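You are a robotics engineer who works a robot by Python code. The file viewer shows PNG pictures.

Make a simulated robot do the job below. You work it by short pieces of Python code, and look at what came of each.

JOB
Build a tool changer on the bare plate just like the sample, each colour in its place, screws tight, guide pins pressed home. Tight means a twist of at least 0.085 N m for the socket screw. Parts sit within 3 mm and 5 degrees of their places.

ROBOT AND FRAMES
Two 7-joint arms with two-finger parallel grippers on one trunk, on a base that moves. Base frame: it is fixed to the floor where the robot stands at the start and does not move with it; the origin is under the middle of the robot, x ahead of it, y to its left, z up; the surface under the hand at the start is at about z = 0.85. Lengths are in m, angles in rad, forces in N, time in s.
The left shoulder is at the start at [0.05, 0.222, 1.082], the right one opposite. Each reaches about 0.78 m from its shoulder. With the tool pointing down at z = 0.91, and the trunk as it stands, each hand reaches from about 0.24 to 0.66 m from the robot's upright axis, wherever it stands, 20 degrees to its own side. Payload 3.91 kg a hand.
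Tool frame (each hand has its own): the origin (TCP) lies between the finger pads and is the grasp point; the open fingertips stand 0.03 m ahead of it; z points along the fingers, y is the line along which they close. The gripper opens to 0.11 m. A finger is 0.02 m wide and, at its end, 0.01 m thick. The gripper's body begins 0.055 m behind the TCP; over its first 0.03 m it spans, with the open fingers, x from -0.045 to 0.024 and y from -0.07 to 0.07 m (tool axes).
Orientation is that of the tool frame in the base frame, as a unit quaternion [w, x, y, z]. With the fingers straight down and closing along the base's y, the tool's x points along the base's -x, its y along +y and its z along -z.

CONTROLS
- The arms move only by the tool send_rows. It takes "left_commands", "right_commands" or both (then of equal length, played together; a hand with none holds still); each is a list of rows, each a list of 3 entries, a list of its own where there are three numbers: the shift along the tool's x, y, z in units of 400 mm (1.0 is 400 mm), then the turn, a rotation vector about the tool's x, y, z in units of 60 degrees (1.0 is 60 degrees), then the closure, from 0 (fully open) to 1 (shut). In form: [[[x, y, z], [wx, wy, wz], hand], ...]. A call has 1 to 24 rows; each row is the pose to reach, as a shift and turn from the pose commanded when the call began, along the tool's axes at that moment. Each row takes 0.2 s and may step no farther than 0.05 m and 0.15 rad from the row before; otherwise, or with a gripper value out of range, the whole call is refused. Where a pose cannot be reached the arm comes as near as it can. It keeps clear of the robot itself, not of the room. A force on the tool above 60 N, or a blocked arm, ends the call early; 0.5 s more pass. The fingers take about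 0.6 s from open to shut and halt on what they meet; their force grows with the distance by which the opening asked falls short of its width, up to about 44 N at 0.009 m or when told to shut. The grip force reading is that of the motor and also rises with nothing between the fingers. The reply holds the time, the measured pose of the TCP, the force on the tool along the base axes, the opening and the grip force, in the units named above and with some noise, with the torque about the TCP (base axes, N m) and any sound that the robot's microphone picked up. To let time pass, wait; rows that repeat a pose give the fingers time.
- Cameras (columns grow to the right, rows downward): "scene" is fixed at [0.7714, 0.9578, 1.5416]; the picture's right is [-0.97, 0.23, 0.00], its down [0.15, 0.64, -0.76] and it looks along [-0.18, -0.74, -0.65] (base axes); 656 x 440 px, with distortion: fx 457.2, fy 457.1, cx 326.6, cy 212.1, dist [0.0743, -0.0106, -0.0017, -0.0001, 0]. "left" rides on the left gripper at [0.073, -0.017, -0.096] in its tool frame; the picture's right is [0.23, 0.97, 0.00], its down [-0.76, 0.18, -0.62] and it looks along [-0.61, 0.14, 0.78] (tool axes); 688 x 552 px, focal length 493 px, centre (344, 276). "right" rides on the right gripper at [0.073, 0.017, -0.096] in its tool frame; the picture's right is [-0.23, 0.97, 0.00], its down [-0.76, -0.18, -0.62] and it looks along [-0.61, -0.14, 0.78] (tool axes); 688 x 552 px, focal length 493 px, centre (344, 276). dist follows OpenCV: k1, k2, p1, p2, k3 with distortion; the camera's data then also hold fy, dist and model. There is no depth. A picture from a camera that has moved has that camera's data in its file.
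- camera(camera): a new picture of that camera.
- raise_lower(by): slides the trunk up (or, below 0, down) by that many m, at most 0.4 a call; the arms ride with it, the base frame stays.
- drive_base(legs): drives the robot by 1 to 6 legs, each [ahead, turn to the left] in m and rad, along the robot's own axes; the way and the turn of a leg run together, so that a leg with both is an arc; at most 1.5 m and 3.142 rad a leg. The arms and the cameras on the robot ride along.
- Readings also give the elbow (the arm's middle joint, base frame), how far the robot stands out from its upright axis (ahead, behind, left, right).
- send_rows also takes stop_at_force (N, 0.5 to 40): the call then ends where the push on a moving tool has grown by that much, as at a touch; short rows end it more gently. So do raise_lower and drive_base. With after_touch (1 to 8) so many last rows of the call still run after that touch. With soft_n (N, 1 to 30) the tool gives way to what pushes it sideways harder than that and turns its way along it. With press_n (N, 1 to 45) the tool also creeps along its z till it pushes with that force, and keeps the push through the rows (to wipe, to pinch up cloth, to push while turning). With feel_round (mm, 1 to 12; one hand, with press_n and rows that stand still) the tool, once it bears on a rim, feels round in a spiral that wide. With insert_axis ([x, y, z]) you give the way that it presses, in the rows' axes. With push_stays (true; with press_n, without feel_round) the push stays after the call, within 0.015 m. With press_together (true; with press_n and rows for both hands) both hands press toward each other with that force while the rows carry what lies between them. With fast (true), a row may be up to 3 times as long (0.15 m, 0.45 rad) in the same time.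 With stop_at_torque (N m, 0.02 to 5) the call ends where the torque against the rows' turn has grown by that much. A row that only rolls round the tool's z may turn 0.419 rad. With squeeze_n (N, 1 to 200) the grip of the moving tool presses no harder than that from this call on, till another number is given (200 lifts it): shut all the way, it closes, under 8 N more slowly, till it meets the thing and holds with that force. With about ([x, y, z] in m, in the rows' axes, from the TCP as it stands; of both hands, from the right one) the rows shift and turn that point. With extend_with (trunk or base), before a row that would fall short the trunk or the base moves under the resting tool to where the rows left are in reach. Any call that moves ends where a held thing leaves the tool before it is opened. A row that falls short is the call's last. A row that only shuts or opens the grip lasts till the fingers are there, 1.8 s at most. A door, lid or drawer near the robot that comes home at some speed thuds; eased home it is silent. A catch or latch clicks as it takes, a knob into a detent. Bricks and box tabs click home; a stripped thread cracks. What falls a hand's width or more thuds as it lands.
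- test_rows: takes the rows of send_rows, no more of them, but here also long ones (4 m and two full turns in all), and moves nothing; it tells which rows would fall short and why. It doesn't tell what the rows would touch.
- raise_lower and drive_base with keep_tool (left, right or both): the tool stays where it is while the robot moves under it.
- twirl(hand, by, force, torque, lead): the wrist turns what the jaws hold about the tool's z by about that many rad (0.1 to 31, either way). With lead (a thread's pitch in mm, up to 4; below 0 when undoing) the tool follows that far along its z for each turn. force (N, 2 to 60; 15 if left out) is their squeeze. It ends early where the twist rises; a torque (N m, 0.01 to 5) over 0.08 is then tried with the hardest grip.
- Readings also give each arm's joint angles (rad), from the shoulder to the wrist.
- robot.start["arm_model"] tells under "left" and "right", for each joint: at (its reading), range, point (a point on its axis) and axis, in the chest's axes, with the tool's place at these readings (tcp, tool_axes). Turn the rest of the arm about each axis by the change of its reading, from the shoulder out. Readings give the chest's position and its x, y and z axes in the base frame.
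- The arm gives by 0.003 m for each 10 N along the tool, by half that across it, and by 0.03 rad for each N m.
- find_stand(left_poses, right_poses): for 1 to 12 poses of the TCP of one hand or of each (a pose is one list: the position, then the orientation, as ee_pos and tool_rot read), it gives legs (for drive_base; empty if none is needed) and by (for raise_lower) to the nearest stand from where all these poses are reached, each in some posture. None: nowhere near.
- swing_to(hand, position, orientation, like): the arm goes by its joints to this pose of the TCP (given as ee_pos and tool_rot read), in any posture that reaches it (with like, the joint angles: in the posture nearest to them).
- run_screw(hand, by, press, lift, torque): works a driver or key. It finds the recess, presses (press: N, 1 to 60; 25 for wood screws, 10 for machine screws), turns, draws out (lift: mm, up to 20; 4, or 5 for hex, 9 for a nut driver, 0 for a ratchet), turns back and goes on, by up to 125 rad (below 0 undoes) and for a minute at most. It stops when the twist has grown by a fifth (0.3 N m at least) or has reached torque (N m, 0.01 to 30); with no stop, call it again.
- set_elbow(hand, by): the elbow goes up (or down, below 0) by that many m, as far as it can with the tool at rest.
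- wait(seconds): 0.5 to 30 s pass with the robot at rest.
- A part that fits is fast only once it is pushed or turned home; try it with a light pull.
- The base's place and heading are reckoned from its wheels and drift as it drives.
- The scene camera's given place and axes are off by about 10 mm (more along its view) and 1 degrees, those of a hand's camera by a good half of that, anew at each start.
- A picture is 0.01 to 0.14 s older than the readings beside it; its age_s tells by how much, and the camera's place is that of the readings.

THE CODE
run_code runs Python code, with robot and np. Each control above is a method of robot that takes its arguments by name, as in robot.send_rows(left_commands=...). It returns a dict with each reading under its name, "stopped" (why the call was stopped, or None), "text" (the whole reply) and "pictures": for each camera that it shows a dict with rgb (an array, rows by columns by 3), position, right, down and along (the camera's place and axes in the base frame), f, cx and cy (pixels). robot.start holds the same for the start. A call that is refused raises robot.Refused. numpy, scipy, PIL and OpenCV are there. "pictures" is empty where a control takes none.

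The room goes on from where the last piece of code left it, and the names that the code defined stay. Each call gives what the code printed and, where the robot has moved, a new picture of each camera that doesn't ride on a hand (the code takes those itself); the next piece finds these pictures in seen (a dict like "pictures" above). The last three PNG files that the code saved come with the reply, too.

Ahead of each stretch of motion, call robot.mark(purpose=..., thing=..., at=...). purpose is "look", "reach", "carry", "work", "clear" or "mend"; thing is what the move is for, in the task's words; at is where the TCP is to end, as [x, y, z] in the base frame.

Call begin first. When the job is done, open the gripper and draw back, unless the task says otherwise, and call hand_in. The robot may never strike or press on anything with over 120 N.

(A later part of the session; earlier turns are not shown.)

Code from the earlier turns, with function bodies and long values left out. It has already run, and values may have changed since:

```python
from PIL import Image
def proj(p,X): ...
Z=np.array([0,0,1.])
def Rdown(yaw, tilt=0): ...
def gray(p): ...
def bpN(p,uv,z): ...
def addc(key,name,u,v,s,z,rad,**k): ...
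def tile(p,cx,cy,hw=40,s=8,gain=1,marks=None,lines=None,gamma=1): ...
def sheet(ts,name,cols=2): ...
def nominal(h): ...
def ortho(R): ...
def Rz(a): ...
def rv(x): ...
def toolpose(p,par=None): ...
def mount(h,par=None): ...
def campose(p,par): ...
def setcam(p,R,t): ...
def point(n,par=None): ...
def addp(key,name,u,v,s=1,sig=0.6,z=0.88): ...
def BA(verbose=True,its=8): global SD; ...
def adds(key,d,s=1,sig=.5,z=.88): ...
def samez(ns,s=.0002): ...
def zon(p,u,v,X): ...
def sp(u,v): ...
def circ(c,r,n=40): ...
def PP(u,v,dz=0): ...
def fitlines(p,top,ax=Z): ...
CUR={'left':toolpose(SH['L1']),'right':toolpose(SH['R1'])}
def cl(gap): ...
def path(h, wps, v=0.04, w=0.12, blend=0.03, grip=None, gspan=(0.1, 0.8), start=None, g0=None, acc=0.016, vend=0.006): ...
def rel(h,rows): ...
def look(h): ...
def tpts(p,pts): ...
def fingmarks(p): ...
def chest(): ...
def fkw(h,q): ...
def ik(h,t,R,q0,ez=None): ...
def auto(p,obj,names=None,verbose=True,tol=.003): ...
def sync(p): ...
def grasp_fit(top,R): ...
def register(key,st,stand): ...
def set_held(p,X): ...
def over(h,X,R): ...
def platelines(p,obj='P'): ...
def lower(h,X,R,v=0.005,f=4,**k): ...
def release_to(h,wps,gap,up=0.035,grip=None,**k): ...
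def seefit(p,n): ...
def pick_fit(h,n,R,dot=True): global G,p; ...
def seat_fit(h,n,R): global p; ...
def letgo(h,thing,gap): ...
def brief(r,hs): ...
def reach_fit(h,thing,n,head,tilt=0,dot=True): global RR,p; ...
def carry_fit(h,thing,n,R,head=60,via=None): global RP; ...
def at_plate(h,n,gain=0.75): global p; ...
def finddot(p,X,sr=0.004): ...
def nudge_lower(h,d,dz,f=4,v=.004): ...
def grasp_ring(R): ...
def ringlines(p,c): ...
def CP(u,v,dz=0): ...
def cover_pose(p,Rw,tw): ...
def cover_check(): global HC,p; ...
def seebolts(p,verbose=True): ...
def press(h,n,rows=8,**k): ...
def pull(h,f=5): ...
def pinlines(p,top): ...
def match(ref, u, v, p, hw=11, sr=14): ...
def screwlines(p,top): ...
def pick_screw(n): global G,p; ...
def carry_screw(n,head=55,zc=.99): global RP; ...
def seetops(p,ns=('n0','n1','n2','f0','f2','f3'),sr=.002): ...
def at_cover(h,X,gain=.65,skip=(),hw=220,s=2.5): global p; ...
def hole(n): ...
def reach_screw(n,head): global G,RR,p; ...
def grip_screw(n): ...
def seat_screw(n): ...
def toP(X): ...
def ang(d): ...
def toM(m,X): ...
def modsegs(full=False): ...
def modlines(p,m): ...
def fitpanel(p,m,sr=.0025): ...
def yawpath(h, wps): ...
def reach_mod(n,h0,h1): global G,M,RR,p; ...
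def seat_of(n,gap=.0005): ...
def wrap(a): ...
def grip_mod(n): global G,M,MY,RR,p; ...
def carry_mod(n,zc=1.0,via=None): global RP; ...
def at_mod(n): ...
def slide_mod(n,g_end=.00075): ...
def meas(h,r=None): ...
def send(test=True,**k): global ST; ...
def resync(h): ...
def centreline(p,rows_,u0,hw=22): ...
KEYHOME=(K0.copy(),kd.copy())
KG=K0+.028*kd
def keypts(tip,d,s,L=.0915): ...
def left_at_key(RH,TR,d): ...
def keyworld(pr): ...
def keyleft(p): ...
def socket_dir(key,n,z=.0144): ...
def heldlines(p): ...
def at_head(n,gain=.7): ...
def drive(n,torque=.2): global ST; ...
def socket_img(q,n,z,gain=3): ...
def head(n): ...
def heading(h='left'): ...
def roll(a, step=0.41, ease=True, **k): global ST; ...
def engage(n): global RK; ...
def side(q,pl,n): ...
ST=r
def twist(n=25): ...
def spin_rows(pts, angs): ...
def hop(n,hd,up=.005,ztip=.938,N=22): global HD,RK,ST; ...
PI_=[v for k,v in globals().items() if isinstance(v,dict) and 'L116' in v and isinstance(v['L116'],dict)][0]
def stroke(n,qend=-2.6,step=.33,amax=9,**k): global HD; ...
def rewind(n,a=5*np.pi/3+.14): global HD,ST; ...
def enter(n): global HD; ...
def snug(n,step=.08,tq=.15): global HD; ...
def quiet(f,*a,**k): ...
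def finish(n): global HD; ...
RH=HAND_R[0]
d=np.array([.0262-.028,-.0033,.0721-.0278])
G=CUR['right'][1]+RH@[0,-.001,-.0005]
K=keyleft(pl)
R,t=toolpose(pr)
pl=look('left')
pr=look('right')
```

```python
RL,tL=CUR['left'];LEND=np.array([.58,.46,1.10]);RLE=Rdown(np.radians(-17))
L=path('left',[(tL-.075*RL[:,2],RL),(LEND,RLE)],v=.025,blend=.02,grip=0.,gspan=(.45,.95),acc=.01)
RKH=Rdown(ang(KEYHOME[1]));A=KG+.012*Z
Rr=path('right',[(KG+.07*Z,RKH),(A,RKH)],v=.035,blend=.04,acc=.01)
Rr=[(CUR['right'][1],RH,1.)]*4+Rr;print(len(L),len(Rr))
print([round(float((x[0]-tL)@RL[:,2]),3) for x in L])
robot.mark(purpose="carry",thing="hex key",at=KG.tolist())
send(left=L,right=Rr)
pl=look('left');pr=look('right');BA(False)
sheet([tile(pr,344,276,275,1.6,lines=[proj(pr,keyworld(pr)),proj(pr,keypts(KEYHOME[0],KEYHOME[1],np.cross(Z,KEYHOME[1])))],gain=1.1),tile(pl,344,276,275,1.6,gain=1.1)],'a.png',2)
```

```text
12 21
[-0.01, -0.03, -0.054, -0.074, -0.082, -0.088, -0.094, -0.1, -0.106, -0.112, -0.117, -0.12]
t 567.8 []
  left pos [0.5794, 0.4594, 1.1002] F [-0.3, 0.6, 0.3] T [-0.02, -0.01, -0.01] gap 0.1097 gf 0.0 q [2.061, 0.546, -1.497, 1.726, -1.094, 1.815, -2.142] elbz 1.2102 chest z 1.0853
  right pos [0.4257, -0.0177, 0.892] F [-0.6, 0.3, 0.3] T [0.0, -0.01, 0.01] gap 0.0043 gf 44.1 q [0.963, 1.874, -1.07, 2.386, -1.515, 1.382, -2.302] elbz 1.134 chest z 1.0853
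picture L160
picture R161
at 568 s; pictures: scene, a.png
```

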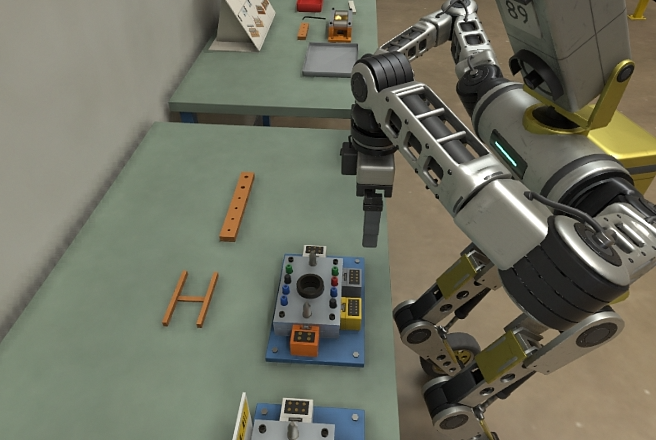

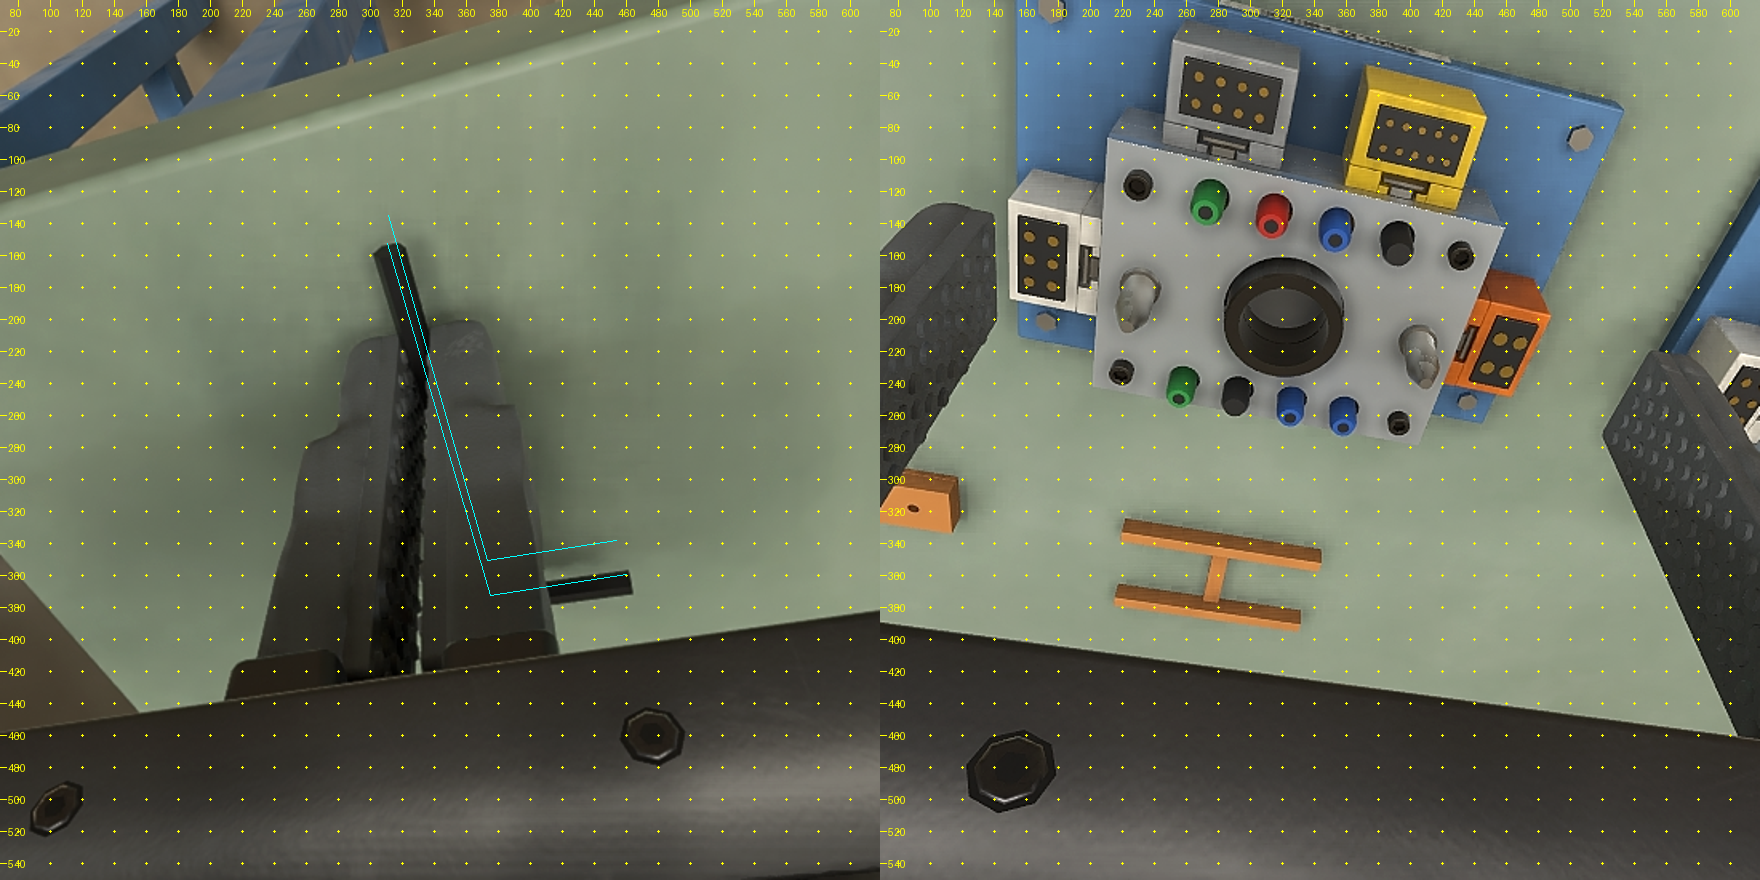

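```python
t=CUR['right'][1]
r=send(right=[(np.r_[KG[:2],z],RKH,1.) for z in [t[2]-.004,t[2]-.008,KG[2]+.002,KG[2],KG[2]-.001]],stop_at_force=2.5)
assert r['right_ee_pos'][2]<.8835
letgo('right','hex key',.026)
t=CUR['right'][1];E=t+[.02,0,.13]
robot.mark(purpose="clear",thing="hex key",at=E.tolist())
send(right=path('right',[(t+.03*Z,RKH),(E,RKH)],v=.03,grip=0.,gspan=(.4,1.)))
pr=look('right');BA(False)
sheet([tile(pr,344,276,275,1.6,lines=[proj(pr,keypts(KEYHOME[0],KEYHOME[1],np.cross(Z,KEYHOME[1])))],gain=1.1)],'a.png',1)
sc=np.mean([robot.camera(camera='scene')['pictures']['scene']['rgb'] for i in range(6)],0)
Image.fromarray(sc[230:440,220:400].astype(np.uint8)).resize((900,1050),Image.LANCZOS).save('b.png')
print([ (k,np.round(v['position'],2).tolist()) for k,v in PI_.items() if v['position'][1]>.5][:25])
```

```text
t 569.1 []
  right pos [0.4257, -0.0166, 0.88] F [0.9, 0.5, -0.3] T [-0.03, 0.02, 0.02] gap 0.0043 gf 43.7 q [0.939, 1.866, -1.101, 2.384, -1.553, 1.344, -2.292] elbz 1.1352 chest z 1.0853
t 569.7 []
  right pos [0.4257, -0.0166, 0.88] F [0.7, -0.5, 0.7] T [0.01, 0.0, 0.0] gap 0.0262 gf 0.1 q [0.939, 1.866, -1.101, 2.384, -1.553, 1.344, -2.292] elbz 1.1352 chest z 1.0853
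t 571.5 []
  right pos [0.4441, -0.0171, 1.0108] F [0.3, 0.0, 0.4] T [0.01, 0.02, 0.04] gap 0.1097 gf 0.0 q [1.082, 1.721, -0.661, 2.239, -1.243, 1.848, -2.253] elbz 1.1124 chest z 1.0853
picture R162
[('S0', [0.77, 0.95, 1.54]), ('L1', [0.54, 0.56, 1.3]), ('L2', [0.76, 0.58, 1.17]), ('L3', [0.78, 0.56, 1.02]), ('L4', [0.78, 0.56, 1.02]), ('S1', [0.77, 0.95, 1.54]), ('L5', [0.83, 0.62, 1.03]), ('L6', [0.83, 0.62, 1.0]), ('L9', [0.75, 0.52, 1.01]), ('L10', [0.75, 0.51, 0.99]), ('L13', [0.64, 0.7, 1.19]), ('R79', [0.74, 0.6, 1.05]), ('R80', [0.74, 0.6, 1.01]), ('L114', [0.74, 0.55, 1.08]), ('L115', [0.74, 0.55, 1.08]), ('L116', [0.74, 0.55, 1.07]), ('L117', [0.69, 0.54, 1.08]), ('L118', [0.69, 0.54, 1.07]), ('L119', [0.69, 0.54, 1.08]), ('L120', [0.69, 0.54, 1.07]), ('L121', [0.69, 0.55, 1.07]), ('L122', [0.69, 0.55, 1.07]), ('L123', [0.66, 0.51, 1.07]), ('L124', [0.71, 0.55, 1.07]), ('L125', [0.71, 0.55, 1.07])]
at 571 s; pictures: scene, a.png, b.png
```

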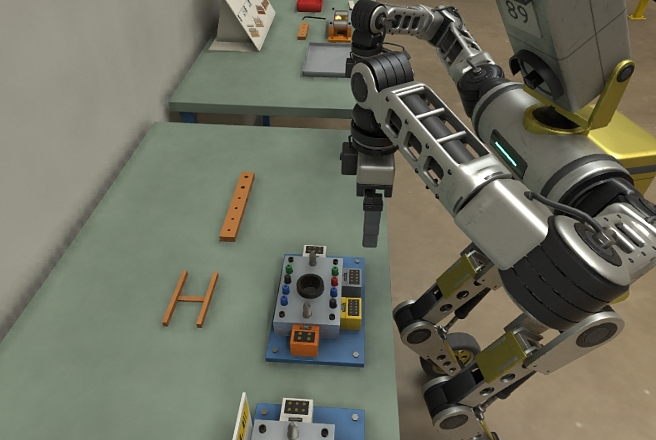

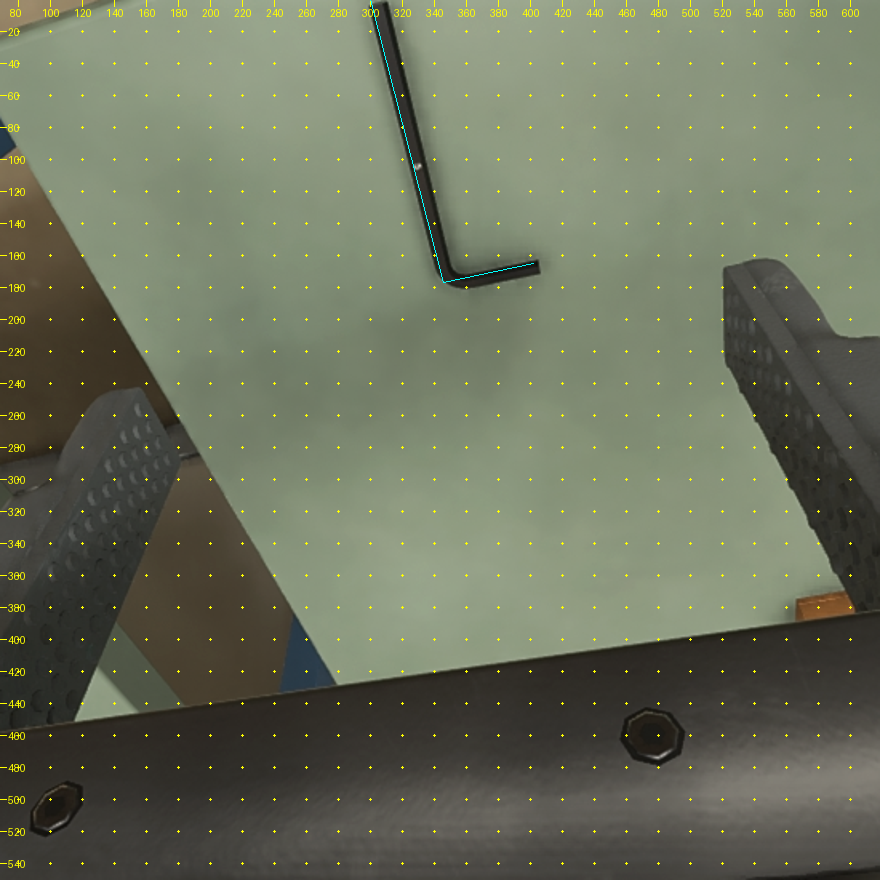

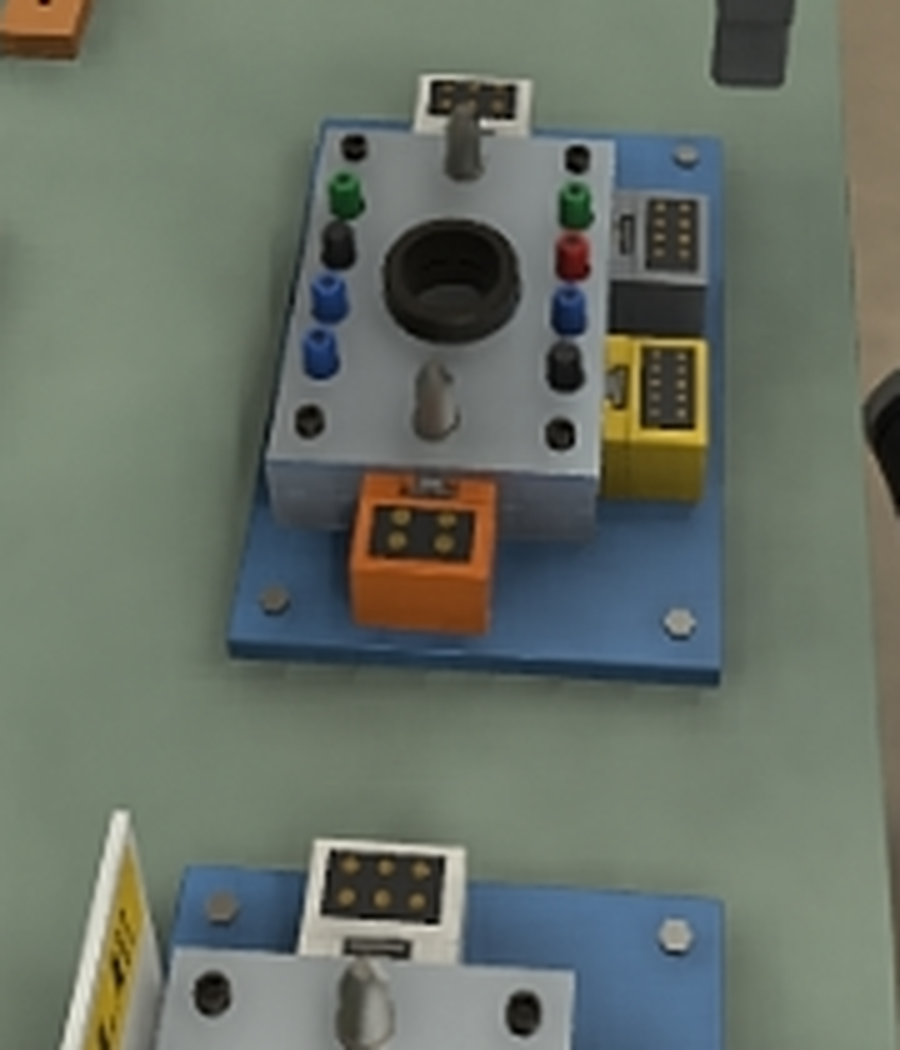

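```python
pl=look('left')
a=Image.fromarray(PI_['L13']['rgb'].astype(np.uint8)).rotate(180).resize((963,773),Image.LANCZOS);b=Image.fromarray(pl['rgb'].astype(np.uint8)).rotate(180).resize((963,773),Image.LANCZOS)
sheet([a,b],'a.png',2)
sheet([Image.fromarray(PI_['S0']['rgb'].astype(np.uint8)),Image.fromarray(sc.astype(np.uint8))],'b.png',2)
```

```text
picture L163
at 571 s; pictures: a.png, b.png
```

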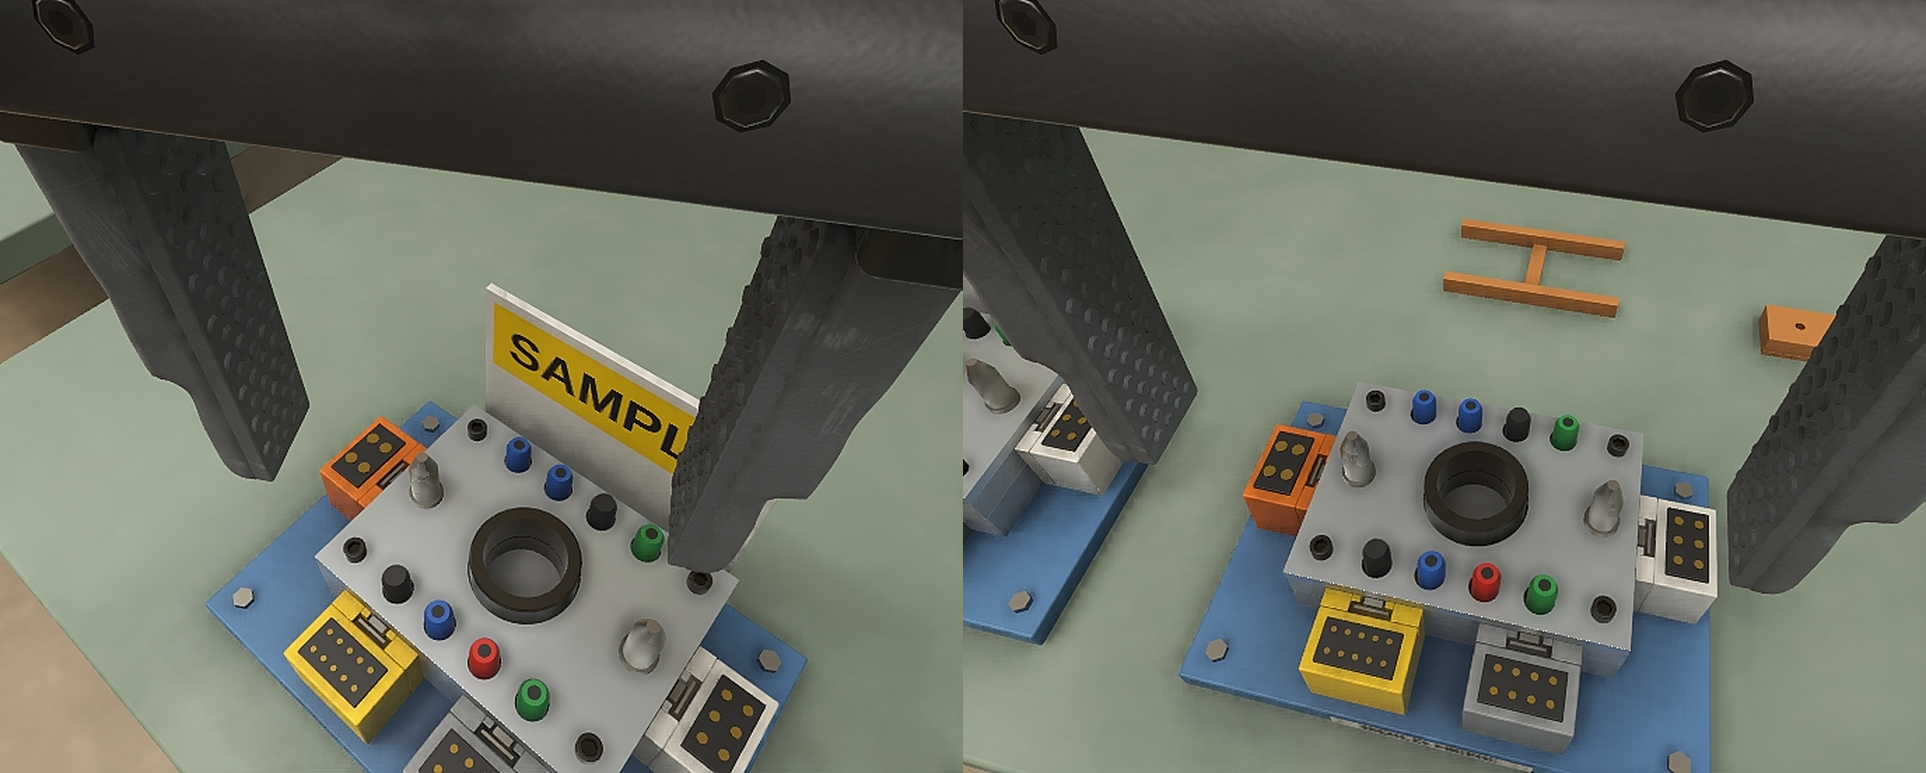

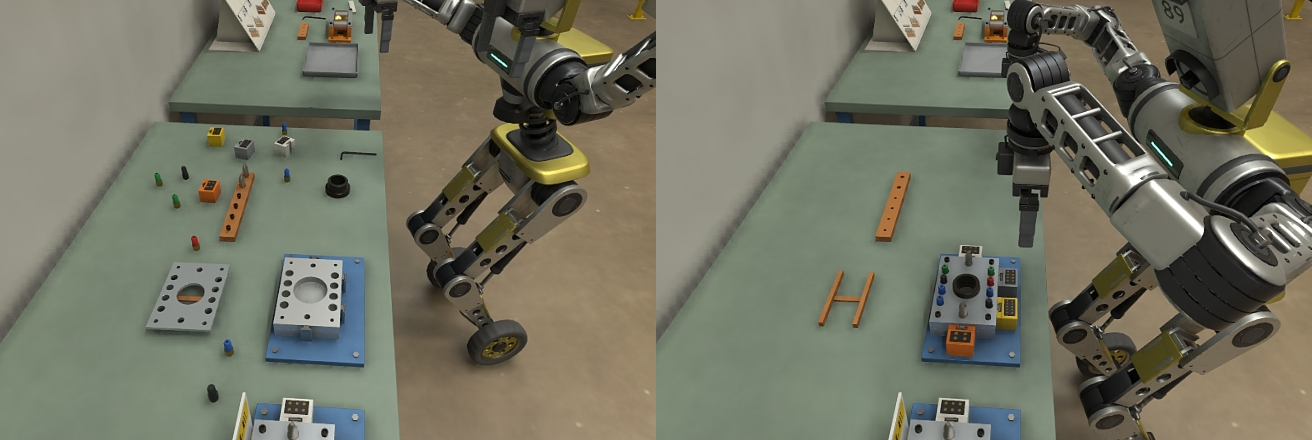

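Request:
hand_in()

```text
Handed in.
```

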